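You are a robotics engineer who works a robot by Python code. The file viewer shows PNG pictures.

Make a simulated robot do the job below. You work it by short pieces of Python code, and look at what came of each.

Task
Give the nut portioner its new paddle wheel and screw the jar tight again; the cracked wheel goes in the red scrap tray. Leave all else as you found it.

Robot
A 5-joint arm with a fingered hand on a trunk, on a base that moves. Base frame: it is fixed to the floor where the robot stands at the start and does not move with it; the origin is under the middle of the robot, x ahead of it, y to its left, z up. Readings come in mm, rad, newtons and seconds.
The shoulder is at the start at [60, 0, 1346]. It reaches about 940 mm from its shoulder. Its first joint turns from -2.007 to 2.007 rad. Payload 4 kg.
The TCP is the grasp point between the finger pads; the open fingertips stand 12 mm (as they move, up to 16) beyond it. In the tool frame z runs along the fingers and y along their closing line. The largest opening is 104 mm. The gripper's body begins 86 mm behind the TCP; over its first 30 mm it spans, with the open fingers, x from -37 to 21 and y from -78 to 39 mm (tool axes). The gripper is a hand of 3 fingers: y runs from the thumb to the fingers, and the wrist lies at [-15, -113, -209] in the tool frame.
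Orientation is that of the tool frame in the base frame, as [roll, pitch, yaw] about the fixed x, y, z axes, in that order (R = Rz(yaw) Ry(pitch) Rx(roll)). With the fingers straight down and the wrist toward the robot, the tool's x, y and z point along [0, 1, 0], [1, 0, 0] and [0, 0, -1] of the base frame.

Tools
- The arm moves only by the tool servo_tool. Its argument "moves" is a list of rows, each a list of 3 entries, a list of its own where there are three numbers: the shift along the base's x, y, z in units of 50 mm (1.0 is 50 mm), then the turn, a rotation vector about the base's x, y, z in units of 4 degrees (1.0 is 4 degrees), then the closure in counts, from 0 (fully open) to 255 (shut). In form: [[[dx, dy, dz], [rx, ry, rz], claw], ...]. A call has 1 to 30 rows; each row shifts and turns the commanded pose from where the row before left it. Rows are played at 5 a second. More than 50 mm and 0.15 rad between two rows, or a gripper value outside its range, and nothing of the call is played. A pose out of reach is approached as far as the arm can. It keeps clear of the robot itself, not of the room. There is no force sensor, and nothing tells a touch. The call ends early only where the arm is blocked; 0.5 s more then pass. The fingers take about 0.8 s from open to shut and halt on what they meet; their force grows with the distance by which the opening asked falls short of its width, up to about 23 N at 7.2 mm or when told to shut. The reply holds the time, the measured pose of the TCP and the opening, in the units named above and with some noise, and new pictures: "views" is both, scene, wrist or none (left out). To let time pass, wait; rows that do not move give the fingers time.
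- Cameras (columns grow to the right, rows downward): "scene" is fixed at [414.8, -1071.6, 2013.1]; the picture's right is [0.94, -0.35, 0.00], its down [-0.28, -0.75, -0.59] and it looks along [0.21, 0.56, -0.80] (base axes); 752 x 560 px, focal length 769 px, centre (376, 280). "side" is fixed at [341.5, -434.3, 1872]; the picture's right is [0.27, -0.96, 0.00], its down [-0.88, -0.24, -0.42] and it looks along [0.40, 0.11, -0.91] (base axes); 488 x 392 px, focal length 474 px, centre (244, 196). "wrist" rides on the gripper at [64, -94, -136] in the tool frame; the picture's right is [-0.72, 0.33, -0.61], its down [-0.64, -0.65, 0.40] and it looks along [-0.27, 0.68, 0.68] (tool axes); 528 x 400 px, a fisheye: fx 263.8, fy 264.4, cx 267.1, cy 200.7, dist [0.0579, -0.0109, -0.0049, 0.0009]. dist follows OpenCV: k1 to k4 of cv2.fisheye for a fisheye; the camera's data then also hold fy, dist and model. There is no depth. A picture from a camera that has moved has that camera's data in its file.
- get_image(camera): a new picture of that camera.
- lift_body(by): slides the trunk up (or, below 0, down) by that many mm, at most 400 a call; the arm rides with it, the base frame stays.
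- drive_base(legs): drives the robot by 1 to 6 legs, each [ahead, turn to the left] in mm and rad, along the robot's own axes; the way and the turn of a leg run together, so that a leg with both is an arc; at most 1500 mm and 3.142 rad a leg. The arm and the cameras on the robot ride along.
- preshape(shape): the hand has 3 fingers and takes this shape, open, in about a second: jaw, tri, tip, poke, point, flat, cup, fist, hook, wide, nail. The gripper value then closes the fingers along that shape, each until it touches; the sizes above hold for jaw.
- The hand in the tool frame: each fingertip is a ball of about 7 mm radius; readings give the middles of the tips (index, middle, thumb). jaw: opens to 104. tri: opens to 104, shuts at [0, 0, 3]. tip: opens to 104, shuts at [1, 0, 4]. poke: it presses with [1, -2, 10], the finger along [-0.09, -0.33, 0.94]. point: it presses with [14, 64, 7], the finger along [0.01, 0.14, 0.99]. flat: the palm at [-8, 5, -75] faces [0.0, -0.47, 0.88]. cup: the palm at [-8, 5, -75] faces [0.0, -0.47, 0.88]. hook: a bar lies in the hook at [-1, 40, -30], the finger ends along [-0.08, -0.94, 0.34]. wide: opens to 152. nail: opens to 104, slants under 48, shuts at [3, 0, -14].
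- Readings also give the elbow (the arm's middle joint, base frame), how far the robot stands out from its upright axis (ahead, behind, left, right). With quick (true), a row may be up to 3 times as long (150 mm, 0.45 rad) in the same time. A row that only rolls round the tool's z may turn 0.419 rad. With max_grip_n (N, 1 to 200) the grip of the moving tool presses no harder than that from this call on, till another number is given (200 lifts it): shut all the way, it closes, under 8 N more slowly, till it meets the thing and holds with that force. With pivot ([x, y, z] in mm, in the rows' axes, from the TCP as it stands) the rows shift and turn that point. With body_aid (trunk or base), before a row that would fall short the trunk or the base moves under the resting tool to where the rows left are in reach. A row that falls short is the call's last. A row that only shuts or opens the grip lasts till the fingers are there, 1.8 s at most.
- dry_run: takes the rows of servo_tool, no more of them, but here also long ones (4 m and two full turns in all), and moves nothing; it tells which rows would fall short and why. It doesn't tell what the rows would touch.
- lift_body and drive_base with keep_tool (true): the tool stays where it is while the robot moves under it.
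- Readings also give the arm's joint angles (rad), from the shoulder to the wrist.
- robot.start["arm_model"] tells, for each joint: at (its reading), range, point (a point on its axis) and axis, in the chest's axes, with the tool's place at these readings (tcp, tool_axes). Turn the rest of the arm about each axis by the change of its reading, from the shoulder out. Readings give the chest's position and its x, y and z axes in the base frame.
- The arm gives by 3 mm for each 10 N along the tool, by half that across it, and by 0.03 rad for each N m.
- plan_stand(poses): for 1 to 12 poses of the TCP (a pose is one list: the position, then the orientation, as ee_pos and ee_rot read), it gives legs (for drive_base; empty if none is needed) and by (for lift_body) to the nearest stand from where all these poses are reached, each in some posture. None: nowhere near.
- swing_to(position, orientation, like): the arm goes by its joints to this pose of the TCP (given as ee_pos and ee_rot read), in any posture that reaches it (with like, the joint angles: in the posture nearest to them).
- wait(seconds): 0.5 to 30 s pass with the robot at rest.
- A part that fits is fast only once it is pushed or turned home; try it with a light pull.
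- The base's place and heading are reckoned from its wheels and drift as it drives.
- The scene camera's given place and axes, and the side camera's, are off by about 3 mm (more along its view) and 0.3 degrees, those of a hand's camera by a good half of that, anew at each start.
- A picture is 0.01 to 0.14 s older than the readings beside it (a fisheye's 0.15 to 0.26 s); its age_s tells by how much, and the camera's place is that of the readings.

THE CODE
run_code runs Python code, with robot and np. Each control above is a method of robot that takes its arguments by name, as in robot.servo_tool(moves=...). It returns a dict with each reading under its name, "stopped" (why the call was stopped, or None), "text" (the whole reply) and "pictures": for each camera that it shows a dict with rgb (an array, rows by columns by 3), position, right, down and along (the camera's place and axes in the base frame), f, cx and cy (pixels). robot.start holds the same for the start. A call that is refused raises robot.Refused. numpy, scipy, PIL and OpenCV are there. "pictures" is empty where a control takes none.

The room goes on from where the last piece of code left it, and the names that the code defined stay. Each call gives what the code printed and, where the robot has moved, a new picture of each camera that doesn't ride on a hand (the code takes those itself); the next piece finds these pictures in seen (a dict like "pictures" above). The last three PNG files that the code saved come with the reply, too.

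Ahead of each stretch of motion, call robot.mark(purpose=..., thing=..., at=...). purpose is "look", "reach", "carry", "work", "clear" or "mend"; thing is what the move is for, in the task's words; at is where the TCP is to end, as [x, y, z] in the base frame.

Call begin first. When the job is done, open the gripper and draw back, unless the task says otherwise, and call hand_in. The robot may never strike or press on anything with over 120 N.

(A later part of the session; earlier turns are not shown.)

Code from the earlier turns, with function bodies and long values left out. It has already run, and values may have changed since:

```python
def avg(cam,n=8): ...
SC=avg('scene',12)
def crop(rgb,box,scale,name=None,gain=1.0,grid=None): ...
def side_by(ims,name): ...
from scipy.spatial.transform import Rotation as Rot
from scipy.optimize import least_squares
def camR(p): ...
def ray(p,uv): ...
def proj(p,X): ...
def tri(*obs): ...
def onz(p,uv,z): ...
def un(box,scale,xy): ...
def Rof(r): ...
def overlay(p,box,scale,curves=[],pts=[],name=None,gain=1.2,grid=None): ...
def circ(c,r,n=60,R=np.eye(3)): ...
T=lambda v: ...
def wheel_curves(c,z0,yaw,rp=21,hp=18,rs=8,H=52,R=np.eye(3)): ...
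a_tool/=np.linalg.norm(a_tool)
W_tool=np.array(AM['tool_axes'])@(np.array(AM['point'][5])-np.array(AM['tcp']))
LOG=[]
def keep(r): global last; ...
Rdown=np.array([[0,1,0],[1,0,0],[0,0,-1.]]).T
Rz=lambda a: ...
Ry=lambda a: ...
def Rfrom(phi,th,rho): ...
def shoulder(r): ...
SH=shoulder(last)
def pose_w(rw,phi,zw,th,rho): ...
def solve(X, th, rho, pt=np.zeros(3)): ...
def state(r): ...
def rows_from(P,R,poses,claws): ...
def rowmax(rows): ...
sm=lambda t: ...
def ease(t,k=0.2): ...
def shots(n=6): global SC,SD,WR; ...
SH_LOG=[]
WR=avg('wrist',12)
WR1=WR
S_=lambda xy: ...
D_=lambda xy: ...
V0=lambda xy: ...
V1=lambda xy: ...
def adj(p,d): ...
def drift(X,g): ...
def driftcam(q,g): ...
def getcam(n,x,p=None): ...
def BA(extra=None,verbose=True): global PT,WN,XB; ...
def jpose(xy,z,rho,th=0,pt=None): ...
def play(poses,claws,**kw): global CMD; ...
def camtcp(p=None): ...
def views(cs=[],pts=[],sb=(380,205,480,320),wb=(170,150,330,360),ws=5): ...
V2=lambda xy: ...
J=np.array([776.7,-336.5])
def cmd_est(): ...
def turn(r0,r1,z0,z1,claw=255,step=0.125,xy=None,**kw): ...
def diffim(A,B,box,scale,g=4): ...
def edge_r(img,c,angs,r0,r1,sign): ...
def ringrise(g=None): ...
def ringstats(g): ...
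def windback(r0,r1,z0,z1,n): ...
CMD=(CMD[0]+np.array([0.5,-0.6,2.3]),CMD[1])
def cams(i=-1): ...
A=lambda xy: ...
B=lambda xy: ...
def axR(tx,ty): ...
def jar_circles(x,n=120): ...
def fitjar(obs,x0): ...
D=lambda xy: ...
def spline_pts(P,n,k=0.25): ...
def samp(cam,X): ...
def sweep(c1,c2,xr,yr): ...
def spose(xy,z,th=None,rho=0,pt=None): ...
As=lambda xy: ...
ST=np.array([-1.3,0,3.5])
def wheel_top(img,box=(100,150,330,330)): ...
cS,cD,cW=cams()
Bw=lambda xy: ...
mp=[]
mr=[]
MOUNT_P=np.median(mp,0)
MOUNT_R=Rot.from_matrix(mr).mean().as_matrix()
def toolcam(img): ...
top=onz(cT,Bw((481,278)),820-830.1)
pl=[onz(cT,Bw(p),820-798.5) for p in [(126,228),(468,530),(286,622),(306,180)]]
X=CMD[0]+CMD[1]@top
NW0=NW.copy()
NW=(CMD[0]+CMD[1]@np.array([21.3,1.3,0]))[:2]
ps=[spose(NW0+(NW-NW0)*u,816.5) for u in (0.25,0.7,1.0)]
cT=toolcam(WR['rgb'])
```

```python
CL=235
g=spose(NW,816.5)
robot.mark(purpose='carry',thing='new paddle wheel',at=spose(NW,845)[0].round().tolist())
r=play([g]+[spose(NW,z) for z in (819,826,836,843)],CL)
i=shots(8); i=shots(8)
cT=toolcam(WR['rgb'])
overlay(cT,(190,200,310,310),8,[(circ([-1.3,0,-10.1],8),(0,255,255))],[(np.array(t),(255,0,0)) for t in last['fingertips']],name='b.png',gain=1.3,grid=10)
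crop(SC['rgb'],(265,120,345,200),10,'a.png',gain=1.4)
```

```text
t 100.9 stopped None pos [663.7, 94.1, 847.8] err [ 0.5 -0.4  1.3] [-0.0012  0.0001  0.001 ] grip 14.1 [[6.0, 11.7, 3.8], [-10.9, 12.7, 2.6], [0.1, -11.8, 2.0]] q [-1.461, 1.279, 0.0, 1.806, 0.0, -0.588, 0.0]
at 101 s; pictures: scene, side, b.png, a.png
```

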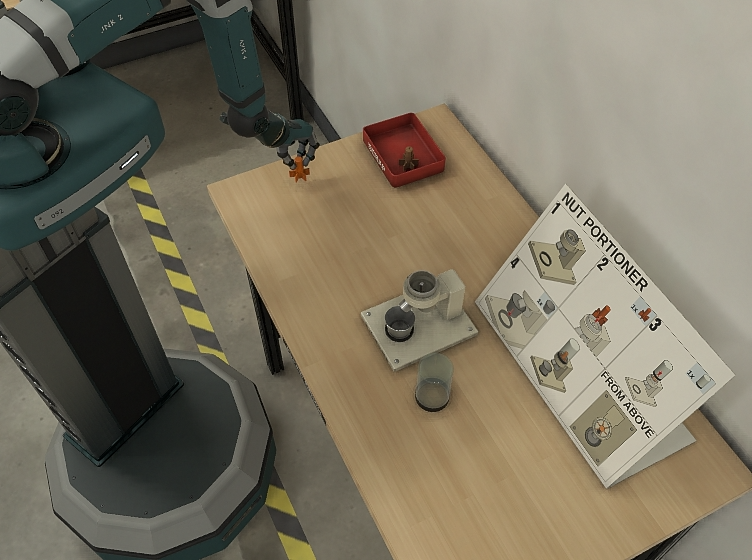

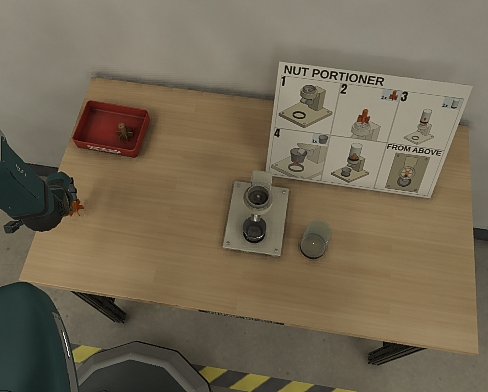

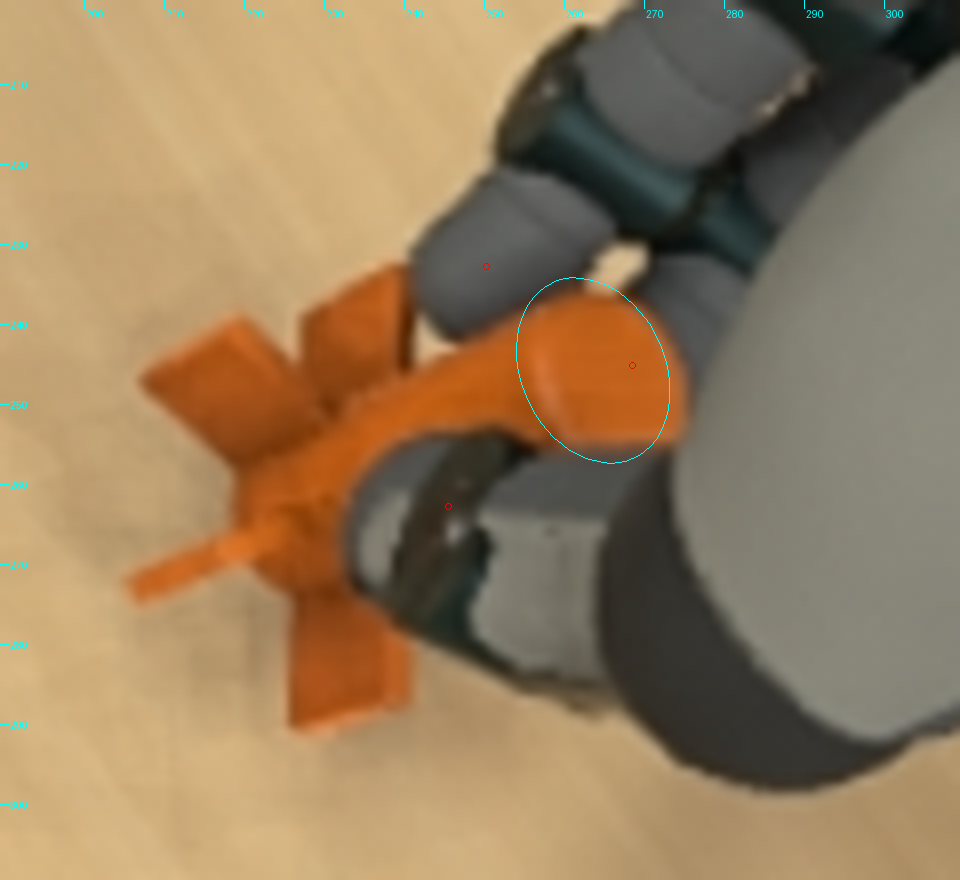

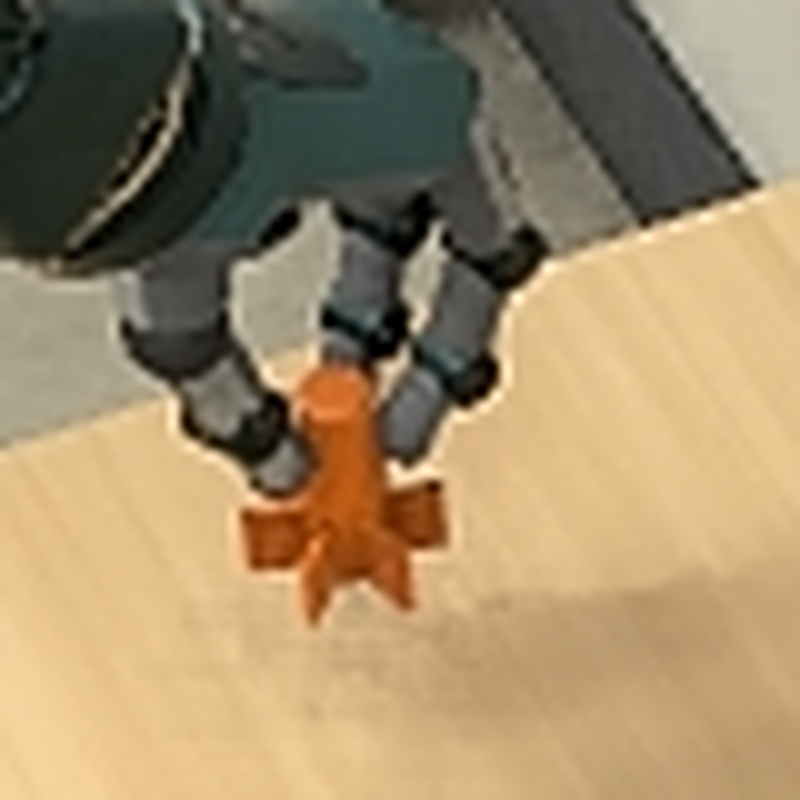

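```python
way=[[*NW,843],[672,70,880],[725,-90,965],[765,-270,992],[*J,980]]
ps=[spose(w[:2],w[2]) for w in spline_pts(way,17,0.3)]
robot.mark(purpose='carry',thing='new paddle wheel, onto the shaft',at=ps[-1][0].round().tolist())
r=play(ps,CL)
i=shots(8); i=shots(12); print(i,camtcp(WR)[0]-CMD[0],cmd_est()-CMD[0])
cT=toolcam(WR['rgb'])
overlay(cT,(165,205,295,320),8,[(circ([-1.3,0,-10.1],8),(0,255,255))],name='b.png',gain=1.4,grid=10)
crop(SC['rgb'],(390,225,460,310),11,'a.png',gain=1.4,grid=10)
```

```text
t 104.9 stopped None pos [776.7, -335.7, 982.9] err [-0.4 -0.4 -0.6] [ 0.0007 -0.0009  0.0002] grip 14.0 [[6.0, 11.7, 3.8], [-10.9, 12.7, 2.6], [0.1, -11.8, 2.0]] q [-0.639, 0.974, 0.0, 1.775, 0.0, -0.257, 0.0]
35 [-1.28367562 -1.15559826  1.02576343] [-0.15273566 -0.33438427  0.43333333]
at 105 s; pictures: scene, side, b.png, a.png
```

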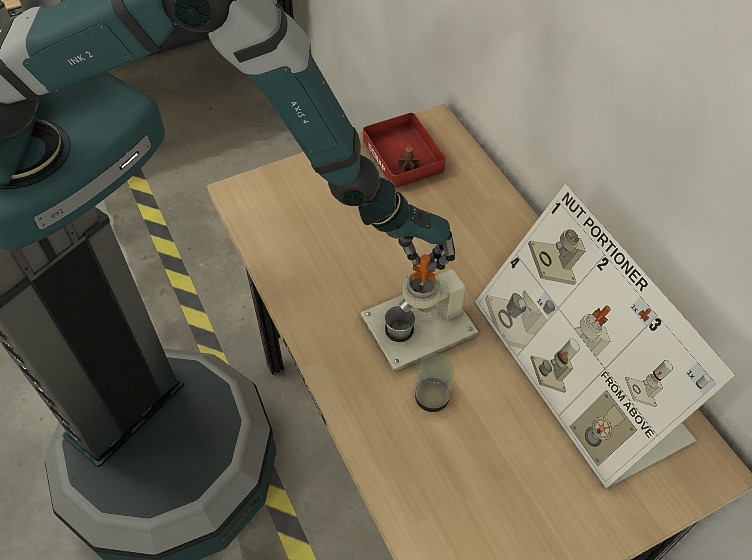

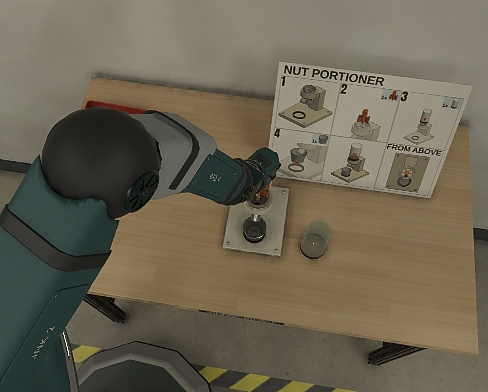

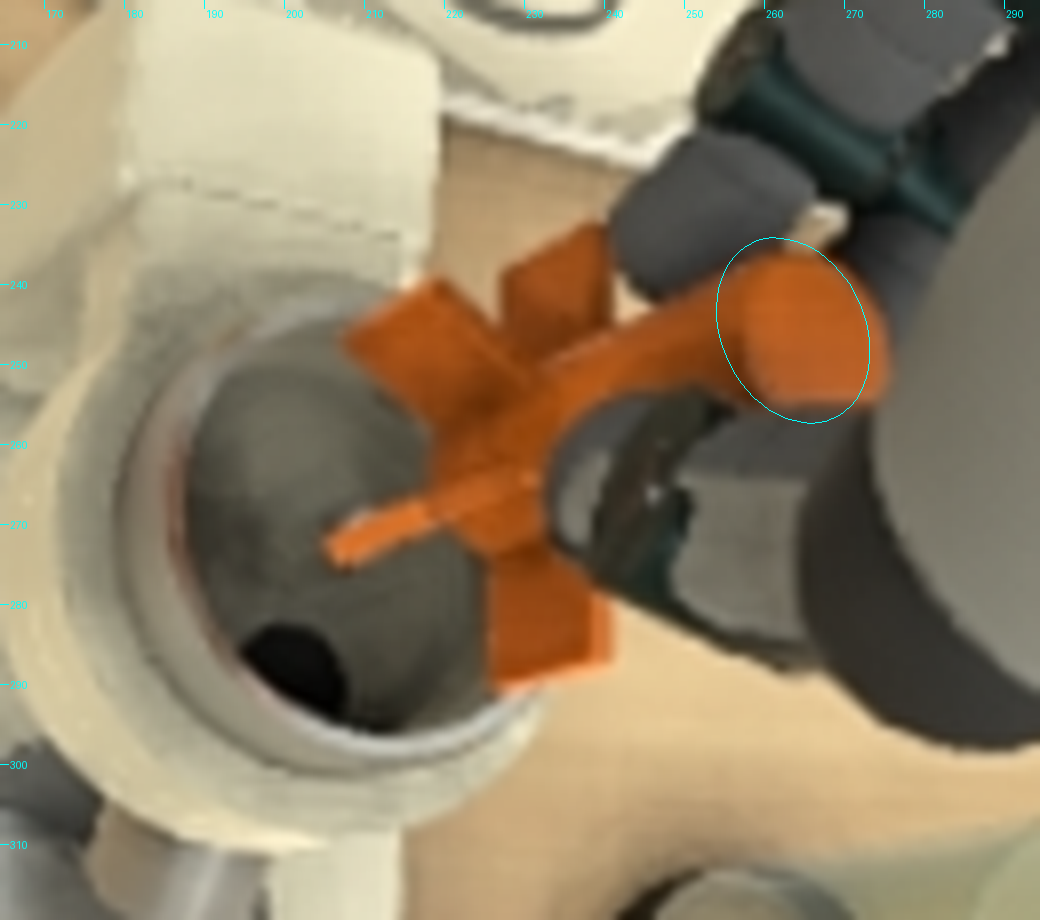

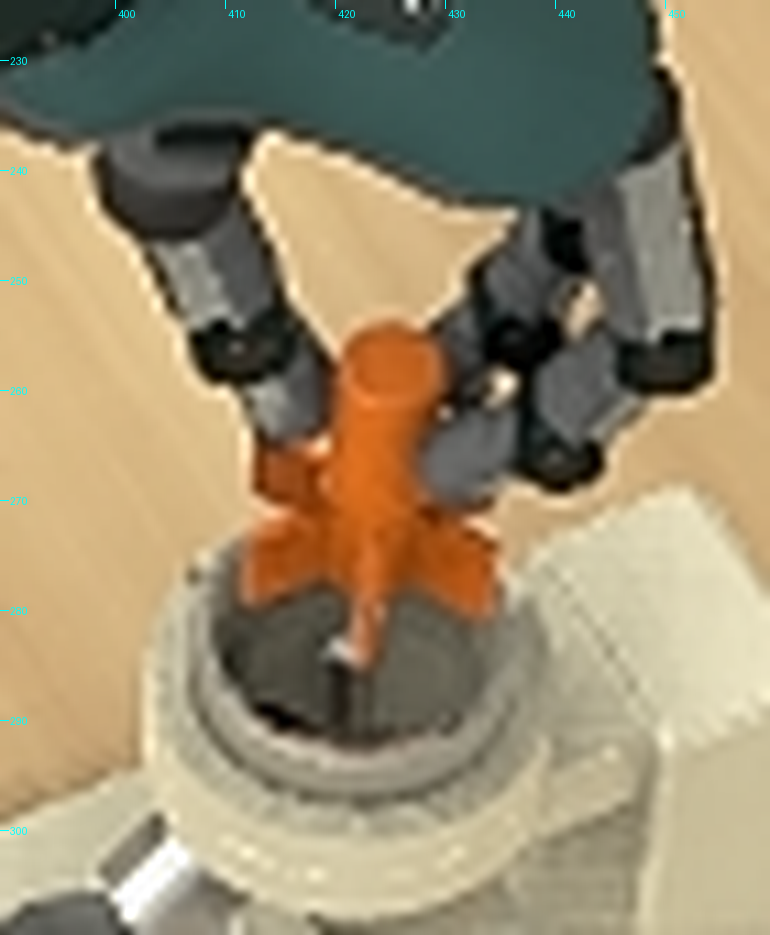

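```python
def wcam(img,pose=None):
    P,R=pose or CMD; c=toolcam(img); c['position']=P+R@c['position']
    for k in('right','down','along'): c[k]=R@c[k]
    return c
cS,cD,_=cams(); cW=wcam(WR['rgb'])
Bw=lambda xy:un((165,205),8,xy); As=lambda xy:un((390,225),11,xy)
def wheelpts(x):
    R=Rot.from_rotvec([x[3],x[4],0]).as_matrix()@Rz(x[5]); rp,hp,H=x[6:9]
    u=np.array([[np.cos(k*np.pi/3),np.sin(k*np.pi/3),0] for k in range(6)])
    return x[:3]+np.vstack([[0,0,H],u*rp,u*rp+[0,0,hp]])@R.T
ow=[Bw(p) for p in [(812,345),(343,343),(335,552),(497,692),(501,277),(438,283),(600,660),(598,224)]]
os_=[As(p) for p in [(390,362),(250,604),(362,668),(490,615),(258,497),(246,540),(497,548),(255,443)]]
rimw=[Bw(p) for p in [(188,500),(205,400),(260,335),(215,610),(270,685),(340,725),(420,732),(480,705)]]
rims=[un((395,262),18,p) for p in [(480,158),(255,355),(480,550),(735,360),(320,215),(660,220),(330,495),(665,485)]]
S_empty=getcam('scene',XB,SH_LOG[25][1])
def f(x):
    Q=wheelpts(x); out=[]
    for cam,ob in((cW,ow),(cS,os_)):
        uv=proj(cam,Q)
        for o in ob: d=uv-o; out+=list(d[np.argmin(np.linalg.norm(d,axis=1))])
    C=circ(x[9:12],x[12],720)
    for cam,ob in((cW,rimw),(cS,rims)):
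        uv=proj(cam,C); out+=[np.min(np.linalg.norm(uv-o,axis=1)) for o in ob]
    out+=[(x[8]-49.1)/1,(x[6]-21)/1,(x[7]-17.5)/1]
    return np.array(out)
o=least_squares(f,np.array([776.5,-336.5,944.5,0,0,np.radians(4),21,17.5,49.1,776.5,-336.5,917.5,22.5]),x_scale=[1,1,1,.02,.02,.02]+[1]*7,loss='soft_l1',f_scale=0.6)
print(o.x.round(3),np.degrees(o.x[3:6])); print(f(o.x).round(1))
xw=o.x
```

```text
[ 776.808 -338.227  942.138    0.032    0.005    0.138   21.535   17.715
   49.355  776.477 -335.856  921.293   23.612] [1.86125421 0.25871034 7.89536312]
[-0.1 -0.  -0.  -0.4 -0.1  0.1  0.3 -0.9  0.4 -0.1 -0.6  0.8  0.2 -0.3
  0.1  0.1 -0.2  0.7 -0.3  0.1  0.2 -0.  -0.6  0.2 -0.7 -0.3  0.6  0.
 -0.4  0.4  0.1 -1.4  0.5  0.1  0.1  0.2  0.4  0.5  0.3  0.5  0.1  0.5
  0.1  0.3  0.3  0.2  0.2  0.3  0.3  0.5  0.2]
at 105 s; pictures: none, as the robot has not moved
```

```python
WB=CMD[1].T@(np.array([776.6,-338.0,943.3])-CMD[0]); print(WB)
AX=np.array([776.4,-336.0]); RHO=-0.035
ps=[]
for z,u in [(941,0.3),(935,0.8),(928,1),(922,1),(917,1),(913,1),(909.5,1),(906.5,1)]:
    ps.append(spose(np.array([776.6,-338.0])*(1-u)+AX*u,z,rho=RHO*u,pt=WB))
robot.mark(purpose='carry',thing='new paddle wheel, onto the shaft',at=ps[-1][0].round().tolist())
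r=play(ps,CL)
i=shots(10); print(i,camtcp(WR)[0]-CMD[0])
cT=toolcam(WR['rgb'])
overlay(cT,(175,205,305,320),8,[(circ([-1.3,0,-10.1],8),(0,255,255))],name='b.png',gain=1.4,grid=10)
overlay(cams()[0],(390,225,460,310),11,[(circ([*J,947.7],8),(0,255,255)),(circ([*J,956],8),(255,255,0))],name='a.png',gain=1.4,grid=10)
```

```text
[-2.74583972  0.41176146 40.2       ]
t 106.9 stopped None pos [777.9, -333.8, 949.2] err [ 0.8 -1.3  2.6] [-0.0005 -0.005  -0.0013] grip 13.1 [[6.6, 10.8, 2.9], [-10.6, 12.8, 3.9], [1.2, -12.0, 2.1]] q [-0.644, 1.063, 0.0, 1.726, 0.0, -0.297, -0.033]
36 [-0.90131552 -1.66183771  2.99864344]
at 107 s; pictures: scene, side, b.png, a.png
```

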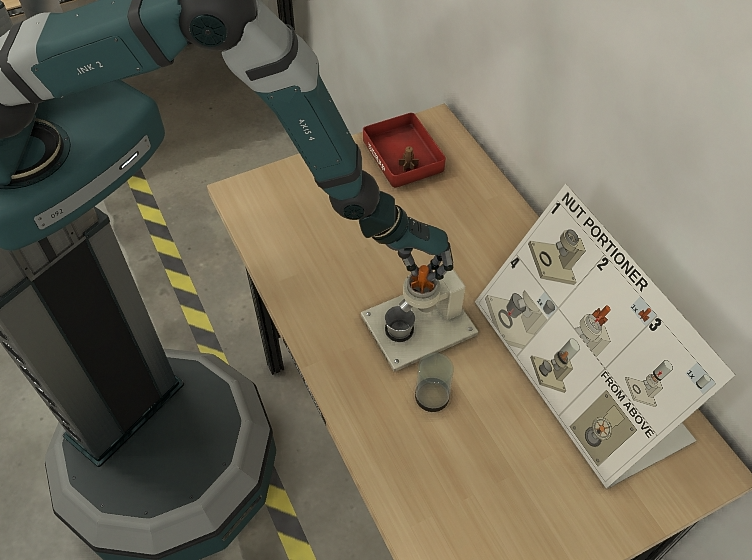

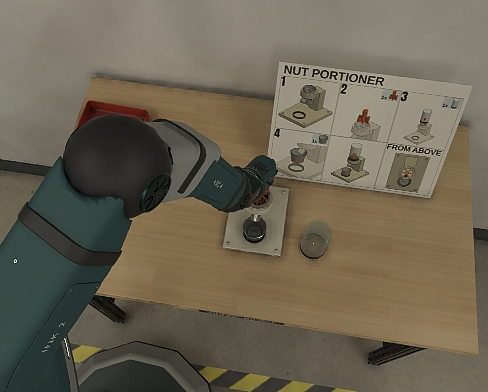

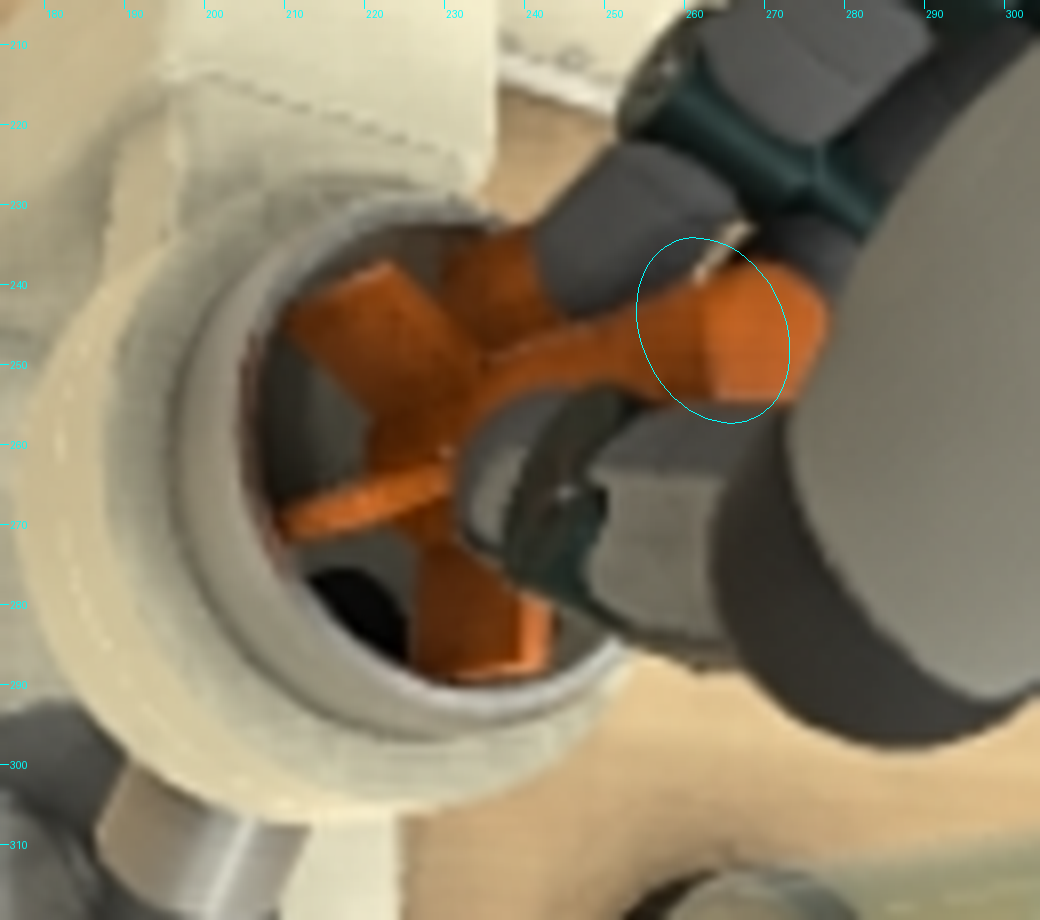

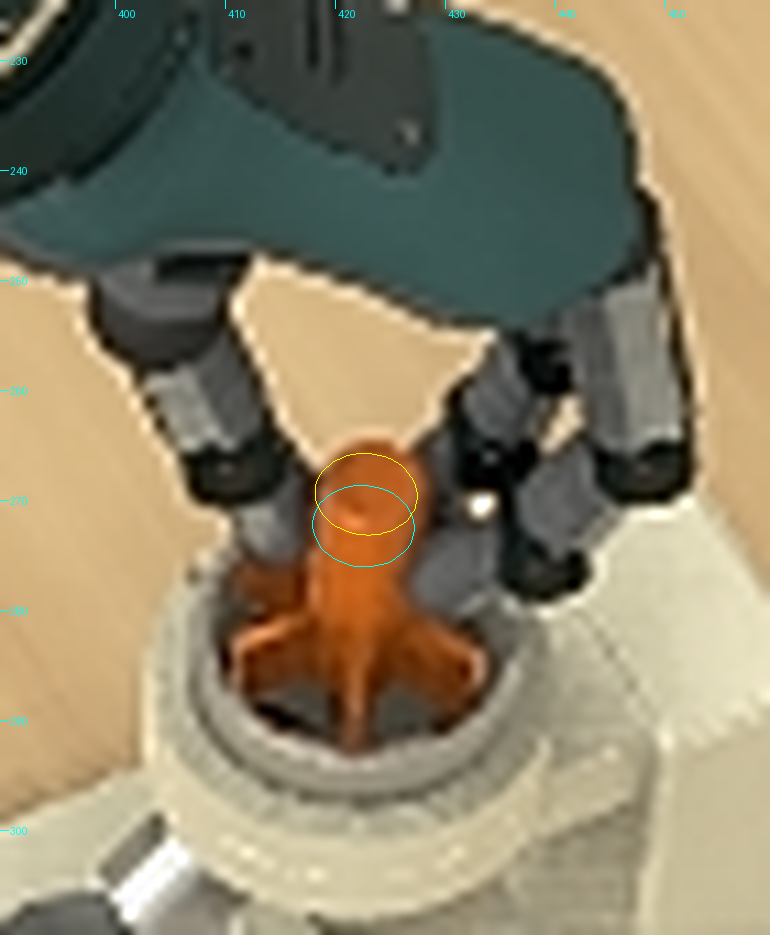

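```python
def fitwheel(cW,cS,ow,os_,rimw,x0):
    def f(x):
        Q=wheelpts(x); out=[]
        cW2=dict(cW); cW2['position']=cW['position']+x[9:12]
        for cam,ob in((cW2,ow),(cS,os_)):
            uv=proj(cam,Q)
            for o in ob: d=uv-o; out+=list(d[np.argmin(np.linalg.norm(d,axis=1))])
        uv=proj(cW2,circ([776.5,-335.9,921.3],23.6,720)); out+=[np.min(np.linalg.norm(uv-o,axis=1)) for o in rimw]
        out+=[(x[8]-49.3)/.3,(x[6]-21.5)/.3,(x[7]-17.7)/.3]+list(x[9:12]/1.5)
        return np.array(out)
    o=least_squares(f,np.r_[x0,21.5,17.7,49.3,0,0,0],x_scale=[1,1,1,.02,.02,.02]+[1]*6,loss='soft_l1',f_scale=0.6)
    print(o.x.round(2),np.degrees(o.x[3:6]).round(1),'top',wheelpts(o.x)[0].round(1)); print(f(o.x).round(1)); return o.x
cS,cD,_=cams(); cW=wcam(WR['rgb'],(CMD[0]+np.array([0,-0.5,2.5]),CMD[1]))
Bw=lambda xy:un((175,205),8,xy)
x=fitwheel(cW,cS,[Bw(p) for p in [(778,345),(282,312),(285,525),(388,263),(535,662),(420,690)]],[As(p) for p in [(378,480),(240,640),(480,662),(352,705)]],[Bw(p) for p in [(255,450),(275,330),(330,260),(400,227),(300,575),(370,652),(480,686),(570,665)]],[776.5,-336,914,0.05,0,0.13])
cs=[(c,(0,255,0)) for c in [wheelpts(x)[[k+1,k+7]] for k in range(6)]]+[(circ(wheelpts(x)[0],8),(0,255,255))]
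overlay(cS,(390,225,460,310),11,cs,name='a.png',gain=1.4)
cW['position']=cW['position']+x[9:12]; overlay(cW,(175,205,305,320),8,cs,name='b.png',gain=1.4)
```

```text
[ 776.68 -336.17  913.56    0.06    0.01    0.1    21.72   17.7    49.29
    0.58   -0.36    1.11] [3.7 0.5 5.9] top [ 777.1 -339.4  962.7]
[ 0.2 -0.1  0.6  0.3 -2.7  0.7  0.2  0.3 -0.2 -0.7  0.1 -1.1 -0.   0.1
 -0.1 -0.1 -0.4 -0.2  0.1  0.2  0.4  0.1  0.5  0.7  0.1  0.1  1.   1.2
 -0.   0.7  0.   0.4 -0.2  0.7]
at 107 s; pictures: a.png, b.png
```

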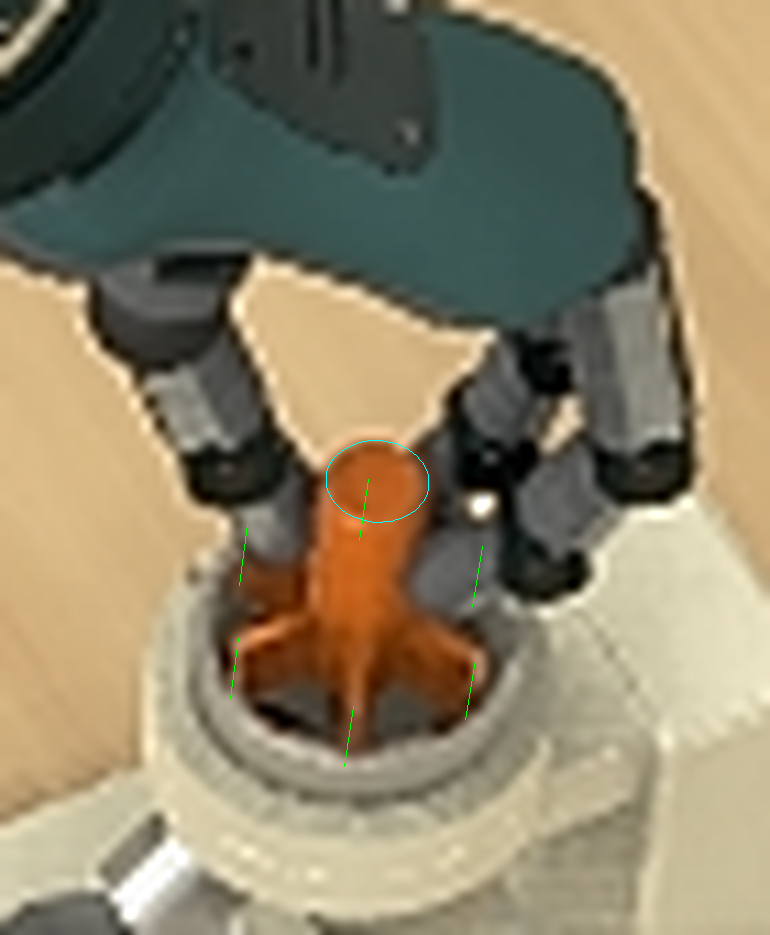

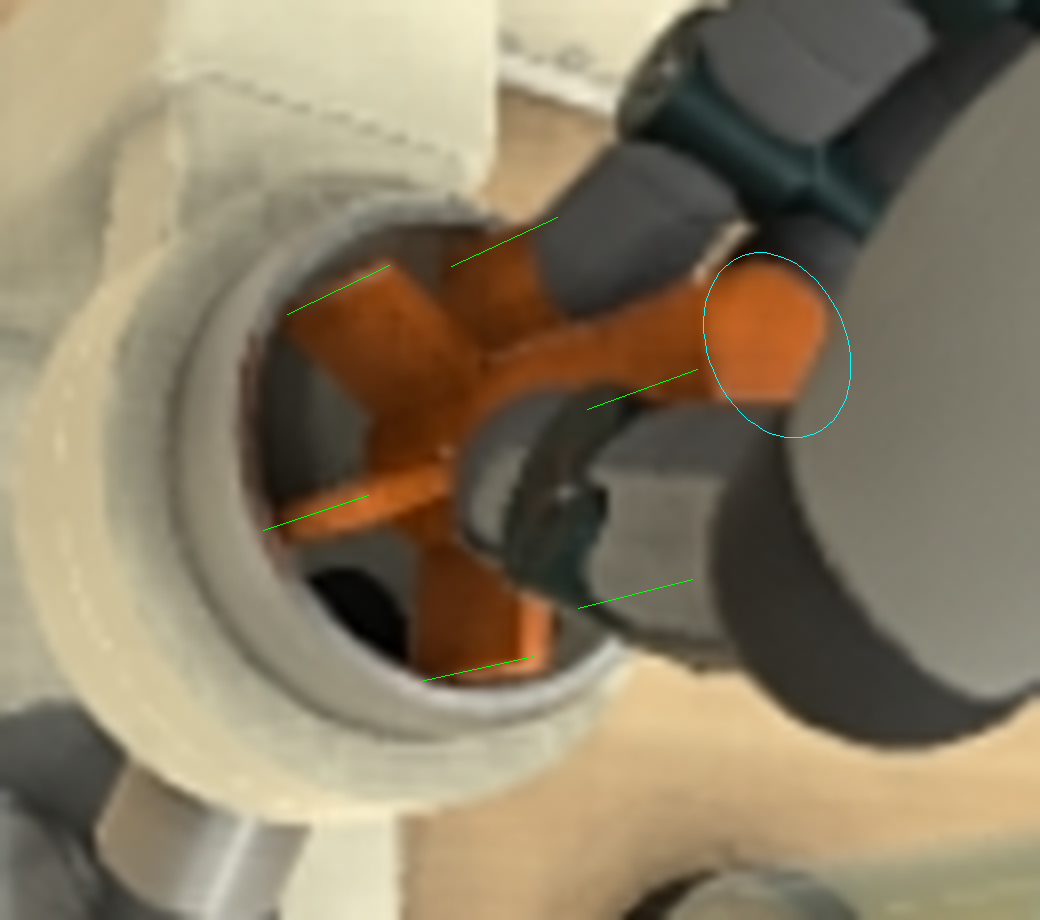

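```python
c18=wcam(SH_LOG[18][3]['rgb'],spose(J,978,pt=np.array([-2,0,3.5])))
B18=lambda xy:un((150,170),7,xy)
for a,b in [((395,645),(352,558)),((362,697),(272,686)),((388,772),(343,838)),((447,768),(487,872))]:
    A_,B_=onz(c18,B18(a),916),onz(c18,B18(b),916); print(A_,B_,np.degrees(np.arctan2(*(B_-A_)[1::-1]))%60,np.degrees(np.arctan2(*(B_[:2]-AX)[::-1]))%60)
A_,B_=onz(cS,un((380,215),9,(275,617)),916),onz(cS,un((380,215),9,(485,627)),916); print(np.degrees(np.arctan2(*(B_-A_)[1::-1]))%60)
print('portioner heading',np.degrees(np.arctan2(*(PT['sFR']-PT['sNR'])[1::-1])))
def pose_tw(X,psi,pt,gam=0.0):
    # closing line level, its heading turned by psi from the arm's plane; the tool twists about it as the arm needs
    X=np.array(X,float); phi=np.arctan2(X[1]-SH[1],X[0]-SH[0])
    beta=np.arcsin(np.tan(psi)*a_tool[1]/a_tool[2])
    for i in range(30):
        best=None
        for sg in(1,-1):
            R=Rz(phi+psi)@Rdown@Rot.from_rotvec([0,sg*beta,0]).as_matrix(); e=abs((Rz(-phi)@R@a_tool)[1])
            if best is None or e<best[0]: best=(e,R)
        R=best[1]; W=X+R@(W_tool-pt); phi=np.arctan2(W[1]-SH[1],W[0]-SH[0])
    return X-R@pt,R
head=lambda R:np.degrees(np.arctan2(R[1,1],R[0,1]))
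print('now',head(CMD[1]))
for p_ in (0,-10,-20,-25,-30,-33):
    P_,R_=pose_tw([*AX,946],np.radians(p_),ST); print(p_,head(R_)-head(CMD[1]),np.degrees(np.arccos(-R_[2,2])).round(1),P_.round(1))
```

```text
[ 782.2 -329.1  916. ] [ 791.5 -321.2  916. ] 40.34664841273188 44.42514524775703
[ 774.3 -325.9  916. ] [ 772.2 -314.2  916. ] 40.1755108430428 40.905022045234276
[ 766.1 -331.   916. ] [ 756.5 -326.6  916. ] 35.376435213836544 34.715738643325835
[ 768.7 -338.8  916. ] [ 757.1 -346.4  916. ] 33.23171106797918 28.31845603714953
37.55164669536826
portioner heading 7.540238430967507
now -17.728519174615403
0 -1.9458788759808137 0.0 [ 776.8 -334.8  949.5]
-10 -12.708685397485944 7.6 [ 776.8 -335.3  949.6]
-20 -23.382168290989338 15.9 [ 776.6 -335.8  949.7]
-25 -28.67701227334172 20.6 [ 776.4 -336.   949.7]
-30 -33.93880944257572 25.8 [ 776.1 -336.2  949.7]
-33 -37.078067425214144 29.3 [ 775.9 -336.3  949.7]
at 107 s; pictures: none, as the robot has not moved
```

```python
cT=toolcam(WR['rgb']); print('top in tool',onz(cT,Bw((778,345)),-12.6))
SG=np.array([-3.8,0.3,3.5])
G0=CMD[0]+CMD[1]@SG; print(G0)
ZT=945.0
ps=[]; n=12
for k in range(1,n+1):
    u=float(ease(k/n,0.2)); v=float(sm(k/3))
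    X=G0*(1-v)+np.array([AX[0],AX[1]+0.3,ZT])*v
    if k>n-3: X[2]-=0.5*(k-n+3)
    ps.append(pose_tw(X,np.radians(1.5-26.5*u),SG))
rows=rows_from(*CMD,ps,CL); print(rowmax(rows)); print(robot.dry_run(moves=rows)['text'])
robot.mark(purpose='work',thing='turn the new wheel to match the shaft',at=ps[-1][0].round().tolist())
r=play(ps,CL)
i=shots(10); print(i,camtcp(WR)[0]-CMD[0])
crop(WR['rgb'],(175,205,305,320),8,'b.png',gain=1.5,grid=10)
overlay(cams()[0],(390,225,460,310),11,[(circ([*J,947.7],8),(0,255,255)),(circ([*J,963],8),(255,255,0))],name='a.png',gain=1.4,grid=10)
```

```text
top in tool [ -6.    1.  -12.6]
[ 776.21819248 -336.23694388  943.21409196]
(np.float64(0.9750019353470529), np.float64(0.06620864675362853))
every row is in reach
fingertips at the last pose, as now bent (base frame): [[790.0, -337.0, 948.0], [780.0, -349.0, 941.0], [771.0, -324.0, 947.0]]
t 109.8 stopped None pos [776.7, -333.6, 947.1] err [-1.2  0.3 -1. ] [ 0.001   0.0024 -0.0033] grip 14.6 [[6.6, 10.8, 2.9], [-10.3, 13.0, 3.0], [1.1, -13.2, 2.6]] q [-0.613, 1.084, 0.0, 1.794, 0.0, -0.459, 0.56]
37 [0.01541513 0.45634984 0.63070468]
at 110 s; pictures: scene, side, b.png, a.png
```

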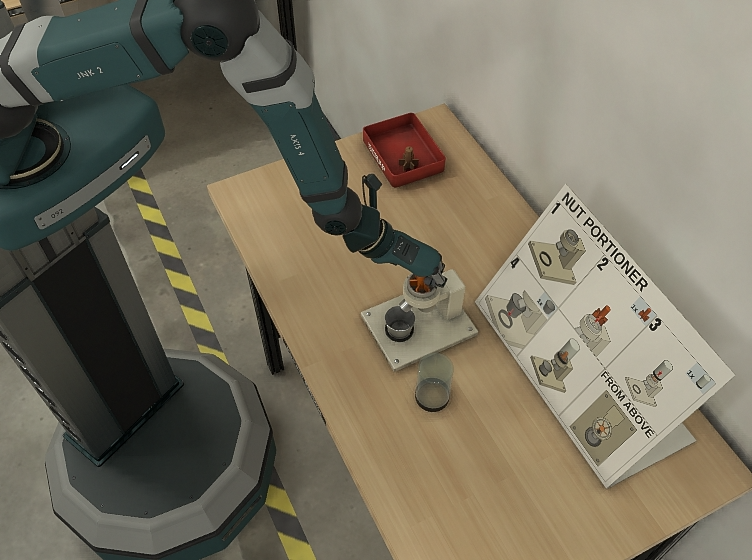

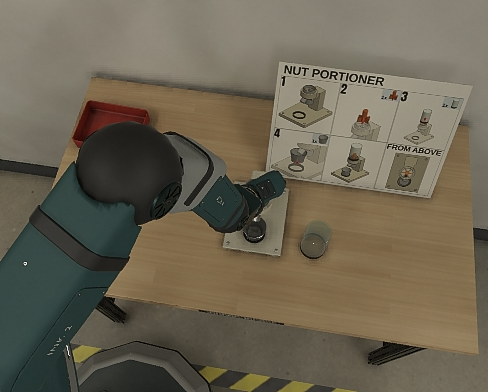

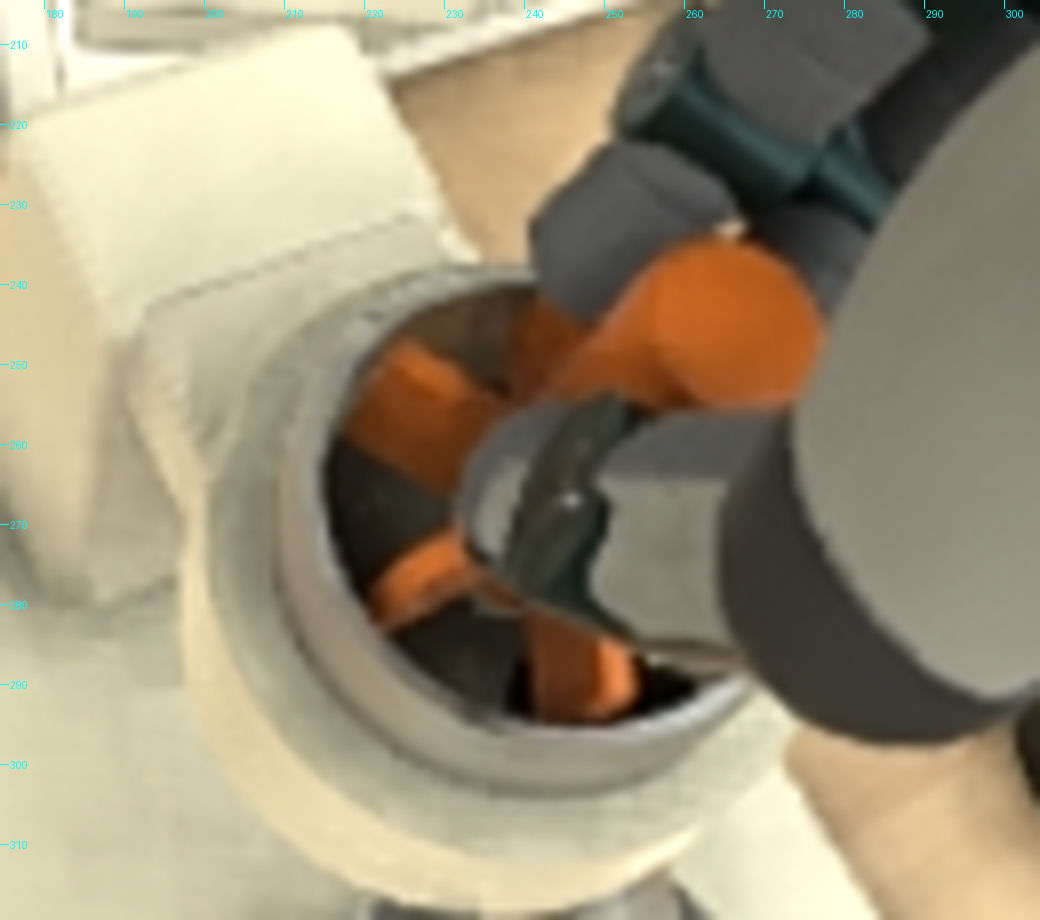

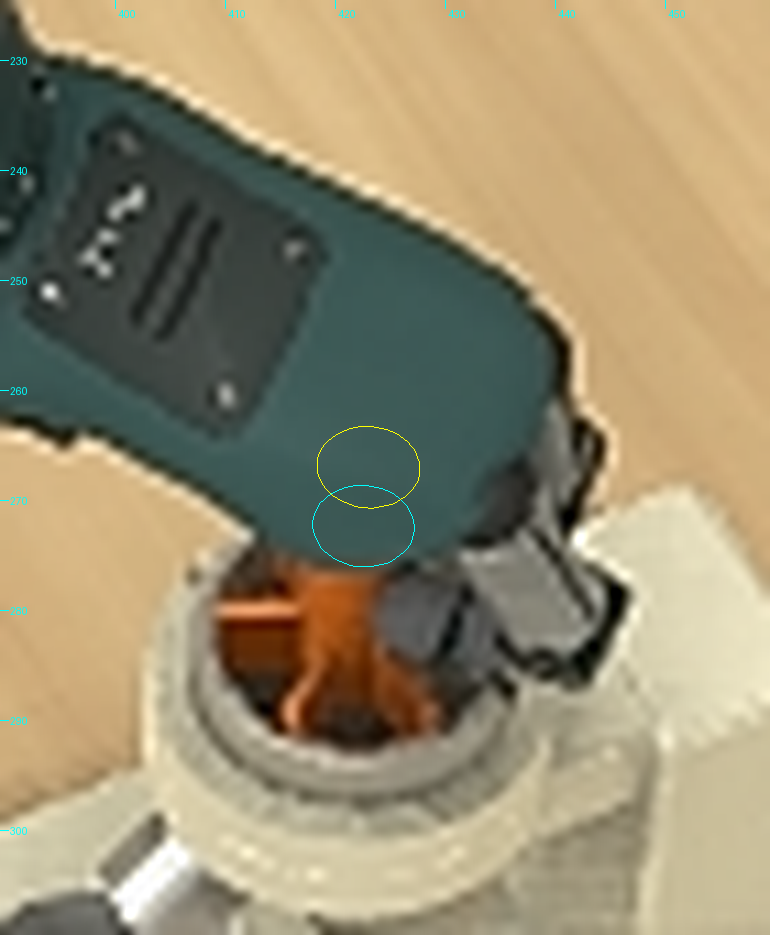

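```python
cS,cD,_=cams(); cW=wcam(WR['rgb'])
x=fitwheel(cW,cS,[Bw(p) for p in [(738,325),(407,347),(343,432),(395,588),(620,688)]],[As(p) for p in [(214,609),(290,702),(430,705)]],[Bw(p) for p in [(325,480),(355,385),(420,315),(500,286),(345,575),(420,665),(540,724),(640,718)]],[776.5,-336,911,0.0,0,np.radians(-22)])
cs=[(c,(0,255,0)) for c in [wheelpts(x)[[k+1,k+7]] for k in range(6)]]+[(circ(wheelpts(x)[0],8),(0,255,255))]
overlay(cS,(390,225,460,310),11,cs,name='a.png',gain=1.4)
cW['position']=cW['position']+x[9:12]; overlay(cW,(175,205,305,320),8,cs,name='b.png',gain=1.4)
```

```text
[ 776.77 -334.55  910.13    0.1    -0.06   -0.3    21.53   17.72   49.3
    0.17   -0.91    0.62] [  5.7  -3.3 -17.2] top [ 773.9 -339.4  959.1]
[-0.  -0.1 -1.1  0.8  0.2 -0.3  2.1 -2.  -0.2  0.6  0.2 -0.1  0.1  0.4
 -0.3 -0.3  0.3  0.5  0.2  0.2  0.4  0.2  0.1  0.7 -0.   0.1  0.1  0.1
 -0.6  0.4]
at 110 s; pictures: a.png, b.png
```

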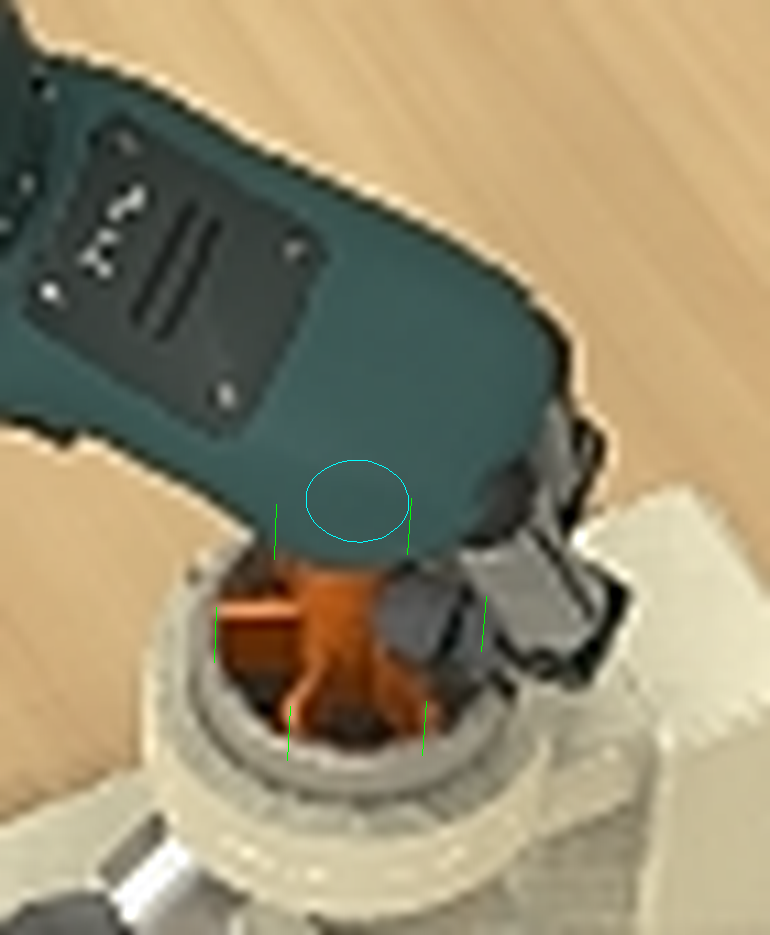

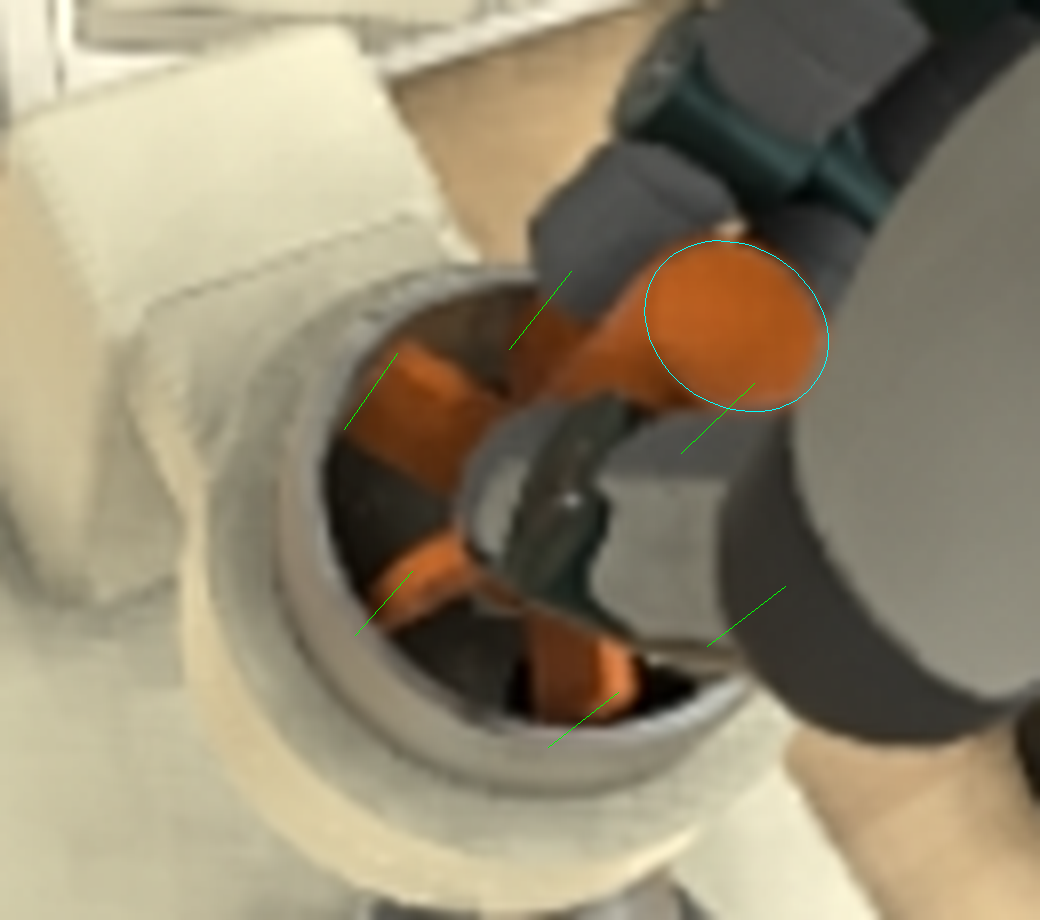

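```python
G0=CMD[0]+CMD[1]@SG
ps=[pose_tw(G0+np.array([1.6*u,2.3*u,-dz]),np.radians(-25-1.0*u),SG) for u,dz in [(0.6,0),(1,0.8),(1,2.5),(1,4.5),(1,6.5),(1,8)]]
robot.mark(purpose='work',thing='push the new wheel down its shaft',at=ps[-1][0].round().tolist())
r=play(ps,CL)
i=shots(10); print(i,camtcp(WR)[0]-CMD[0])
crop(WR['rgb'],(175,205,305,320),8,'b.png',gain=1.5,grid=10)
overlay(cams()[0],(390,225,460,310),11,[(circ([*J,947.7],8),(0,255,255))],name='a.png',gain=1.4,grid=10)
```

```text
t 111.7 stopped None pos [778.5, -332.3, 941.0] err [-0.9 -0.7  0.8] [-0.0026  0.0036  0.0048] grip 12.2 [[6.2, 9.3, 2.7], [-10.8, 14.8, 4.0], [-0.4, -11.7, 2.5]] q [-0.616, 1.11, 0.0, 1.782, 0.0, -0.48, 0.574]
38 [0.02188033 0.09251617 0.47068142]
at 112 s; pictures: scene, side, b.png, a.png
```

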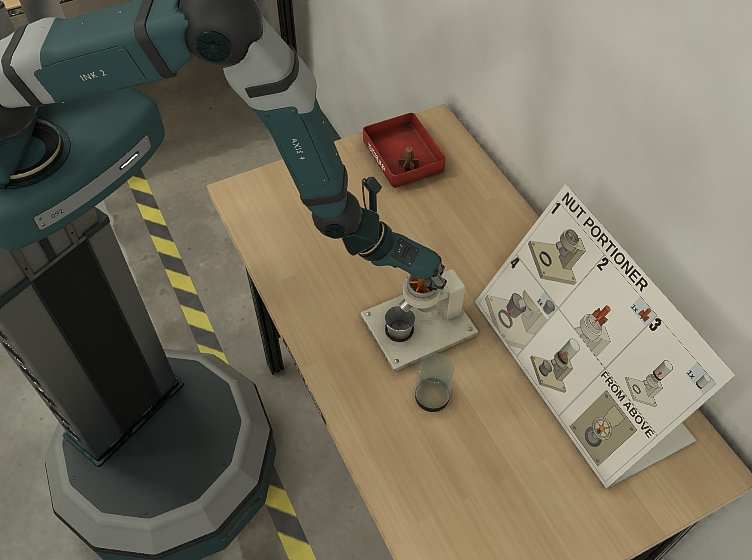

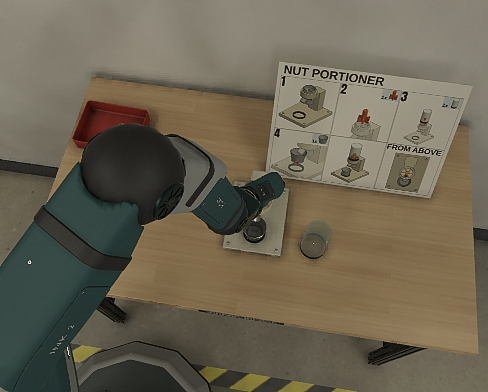

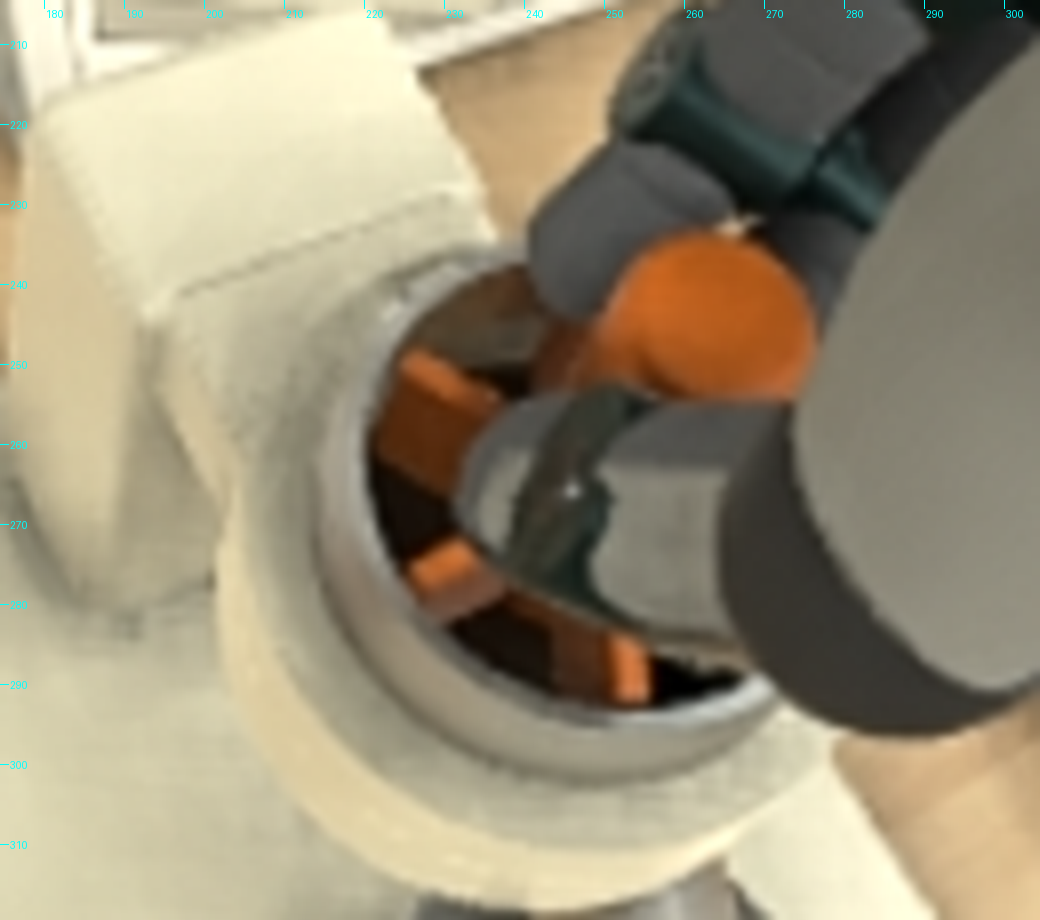

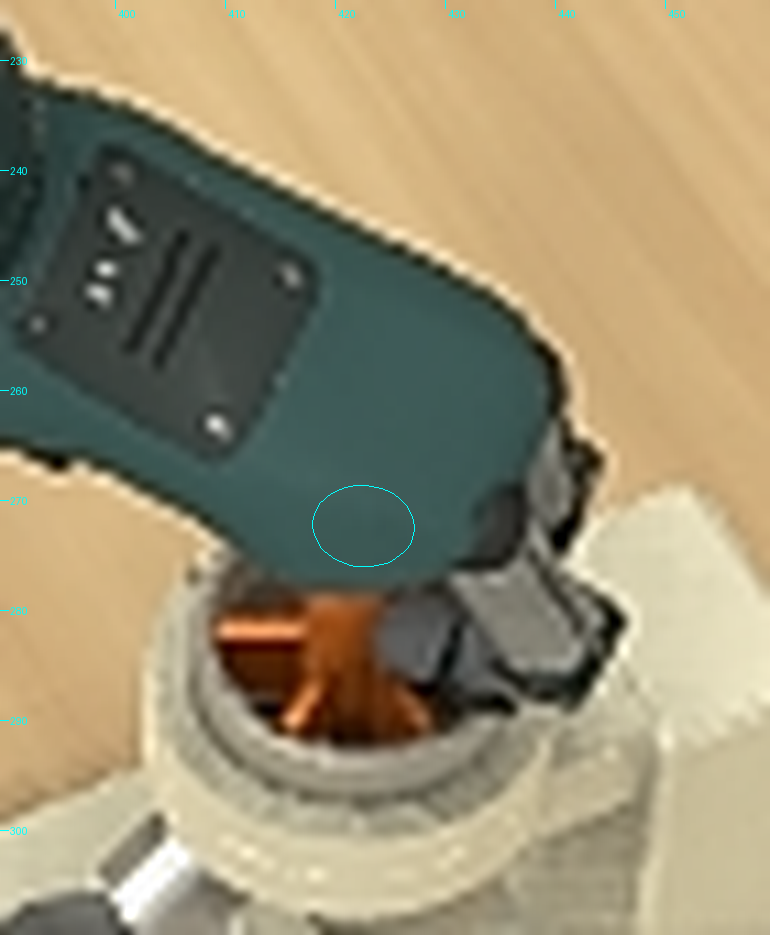

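```python
G0=CMD[0]+CMD[1]@SG
ps=[pose_tw(G0+np.array([0,0,-dz]),np.radians(-26),SG) for dz in (1.5,3,4.5,6,6.5)]
robot.mark(purpose='work',thing='press the new wheel home',at=ps[-1][0].round().tolist())
r=play(ps,CL)
i=shots(10); print(i,camtcp(WR)[0]-CMD[0])
crop(WR['rgb'],(175,205,305,320),8,'b.png',gain=1.5,grid=10)
side_by([crop(SH_LOG[k][1]['rgb'],(400,262,445,305),12,gain=1.5,grid=5) for k in (18,i)],'a.png')
```

```text
t 113.1 stopped None pos [780.3, -332.4, 935.1] err [ 0.9 -0.8  1.4] [-0.0034  0.0028  0.0044] grip 12.5 [[6.2, 9.3, 2.7], [-11.0, 13.2, 3.5], [-0.4, -12.0, 2.8]] q [-0.618, 1.124, 0.0, 1.772, 0.0, -0.487, 0.576]
39 [-1.24144525  0.53857744  1.70190586]
at 113 s; pictures: scene, side, b.png, a.png
```

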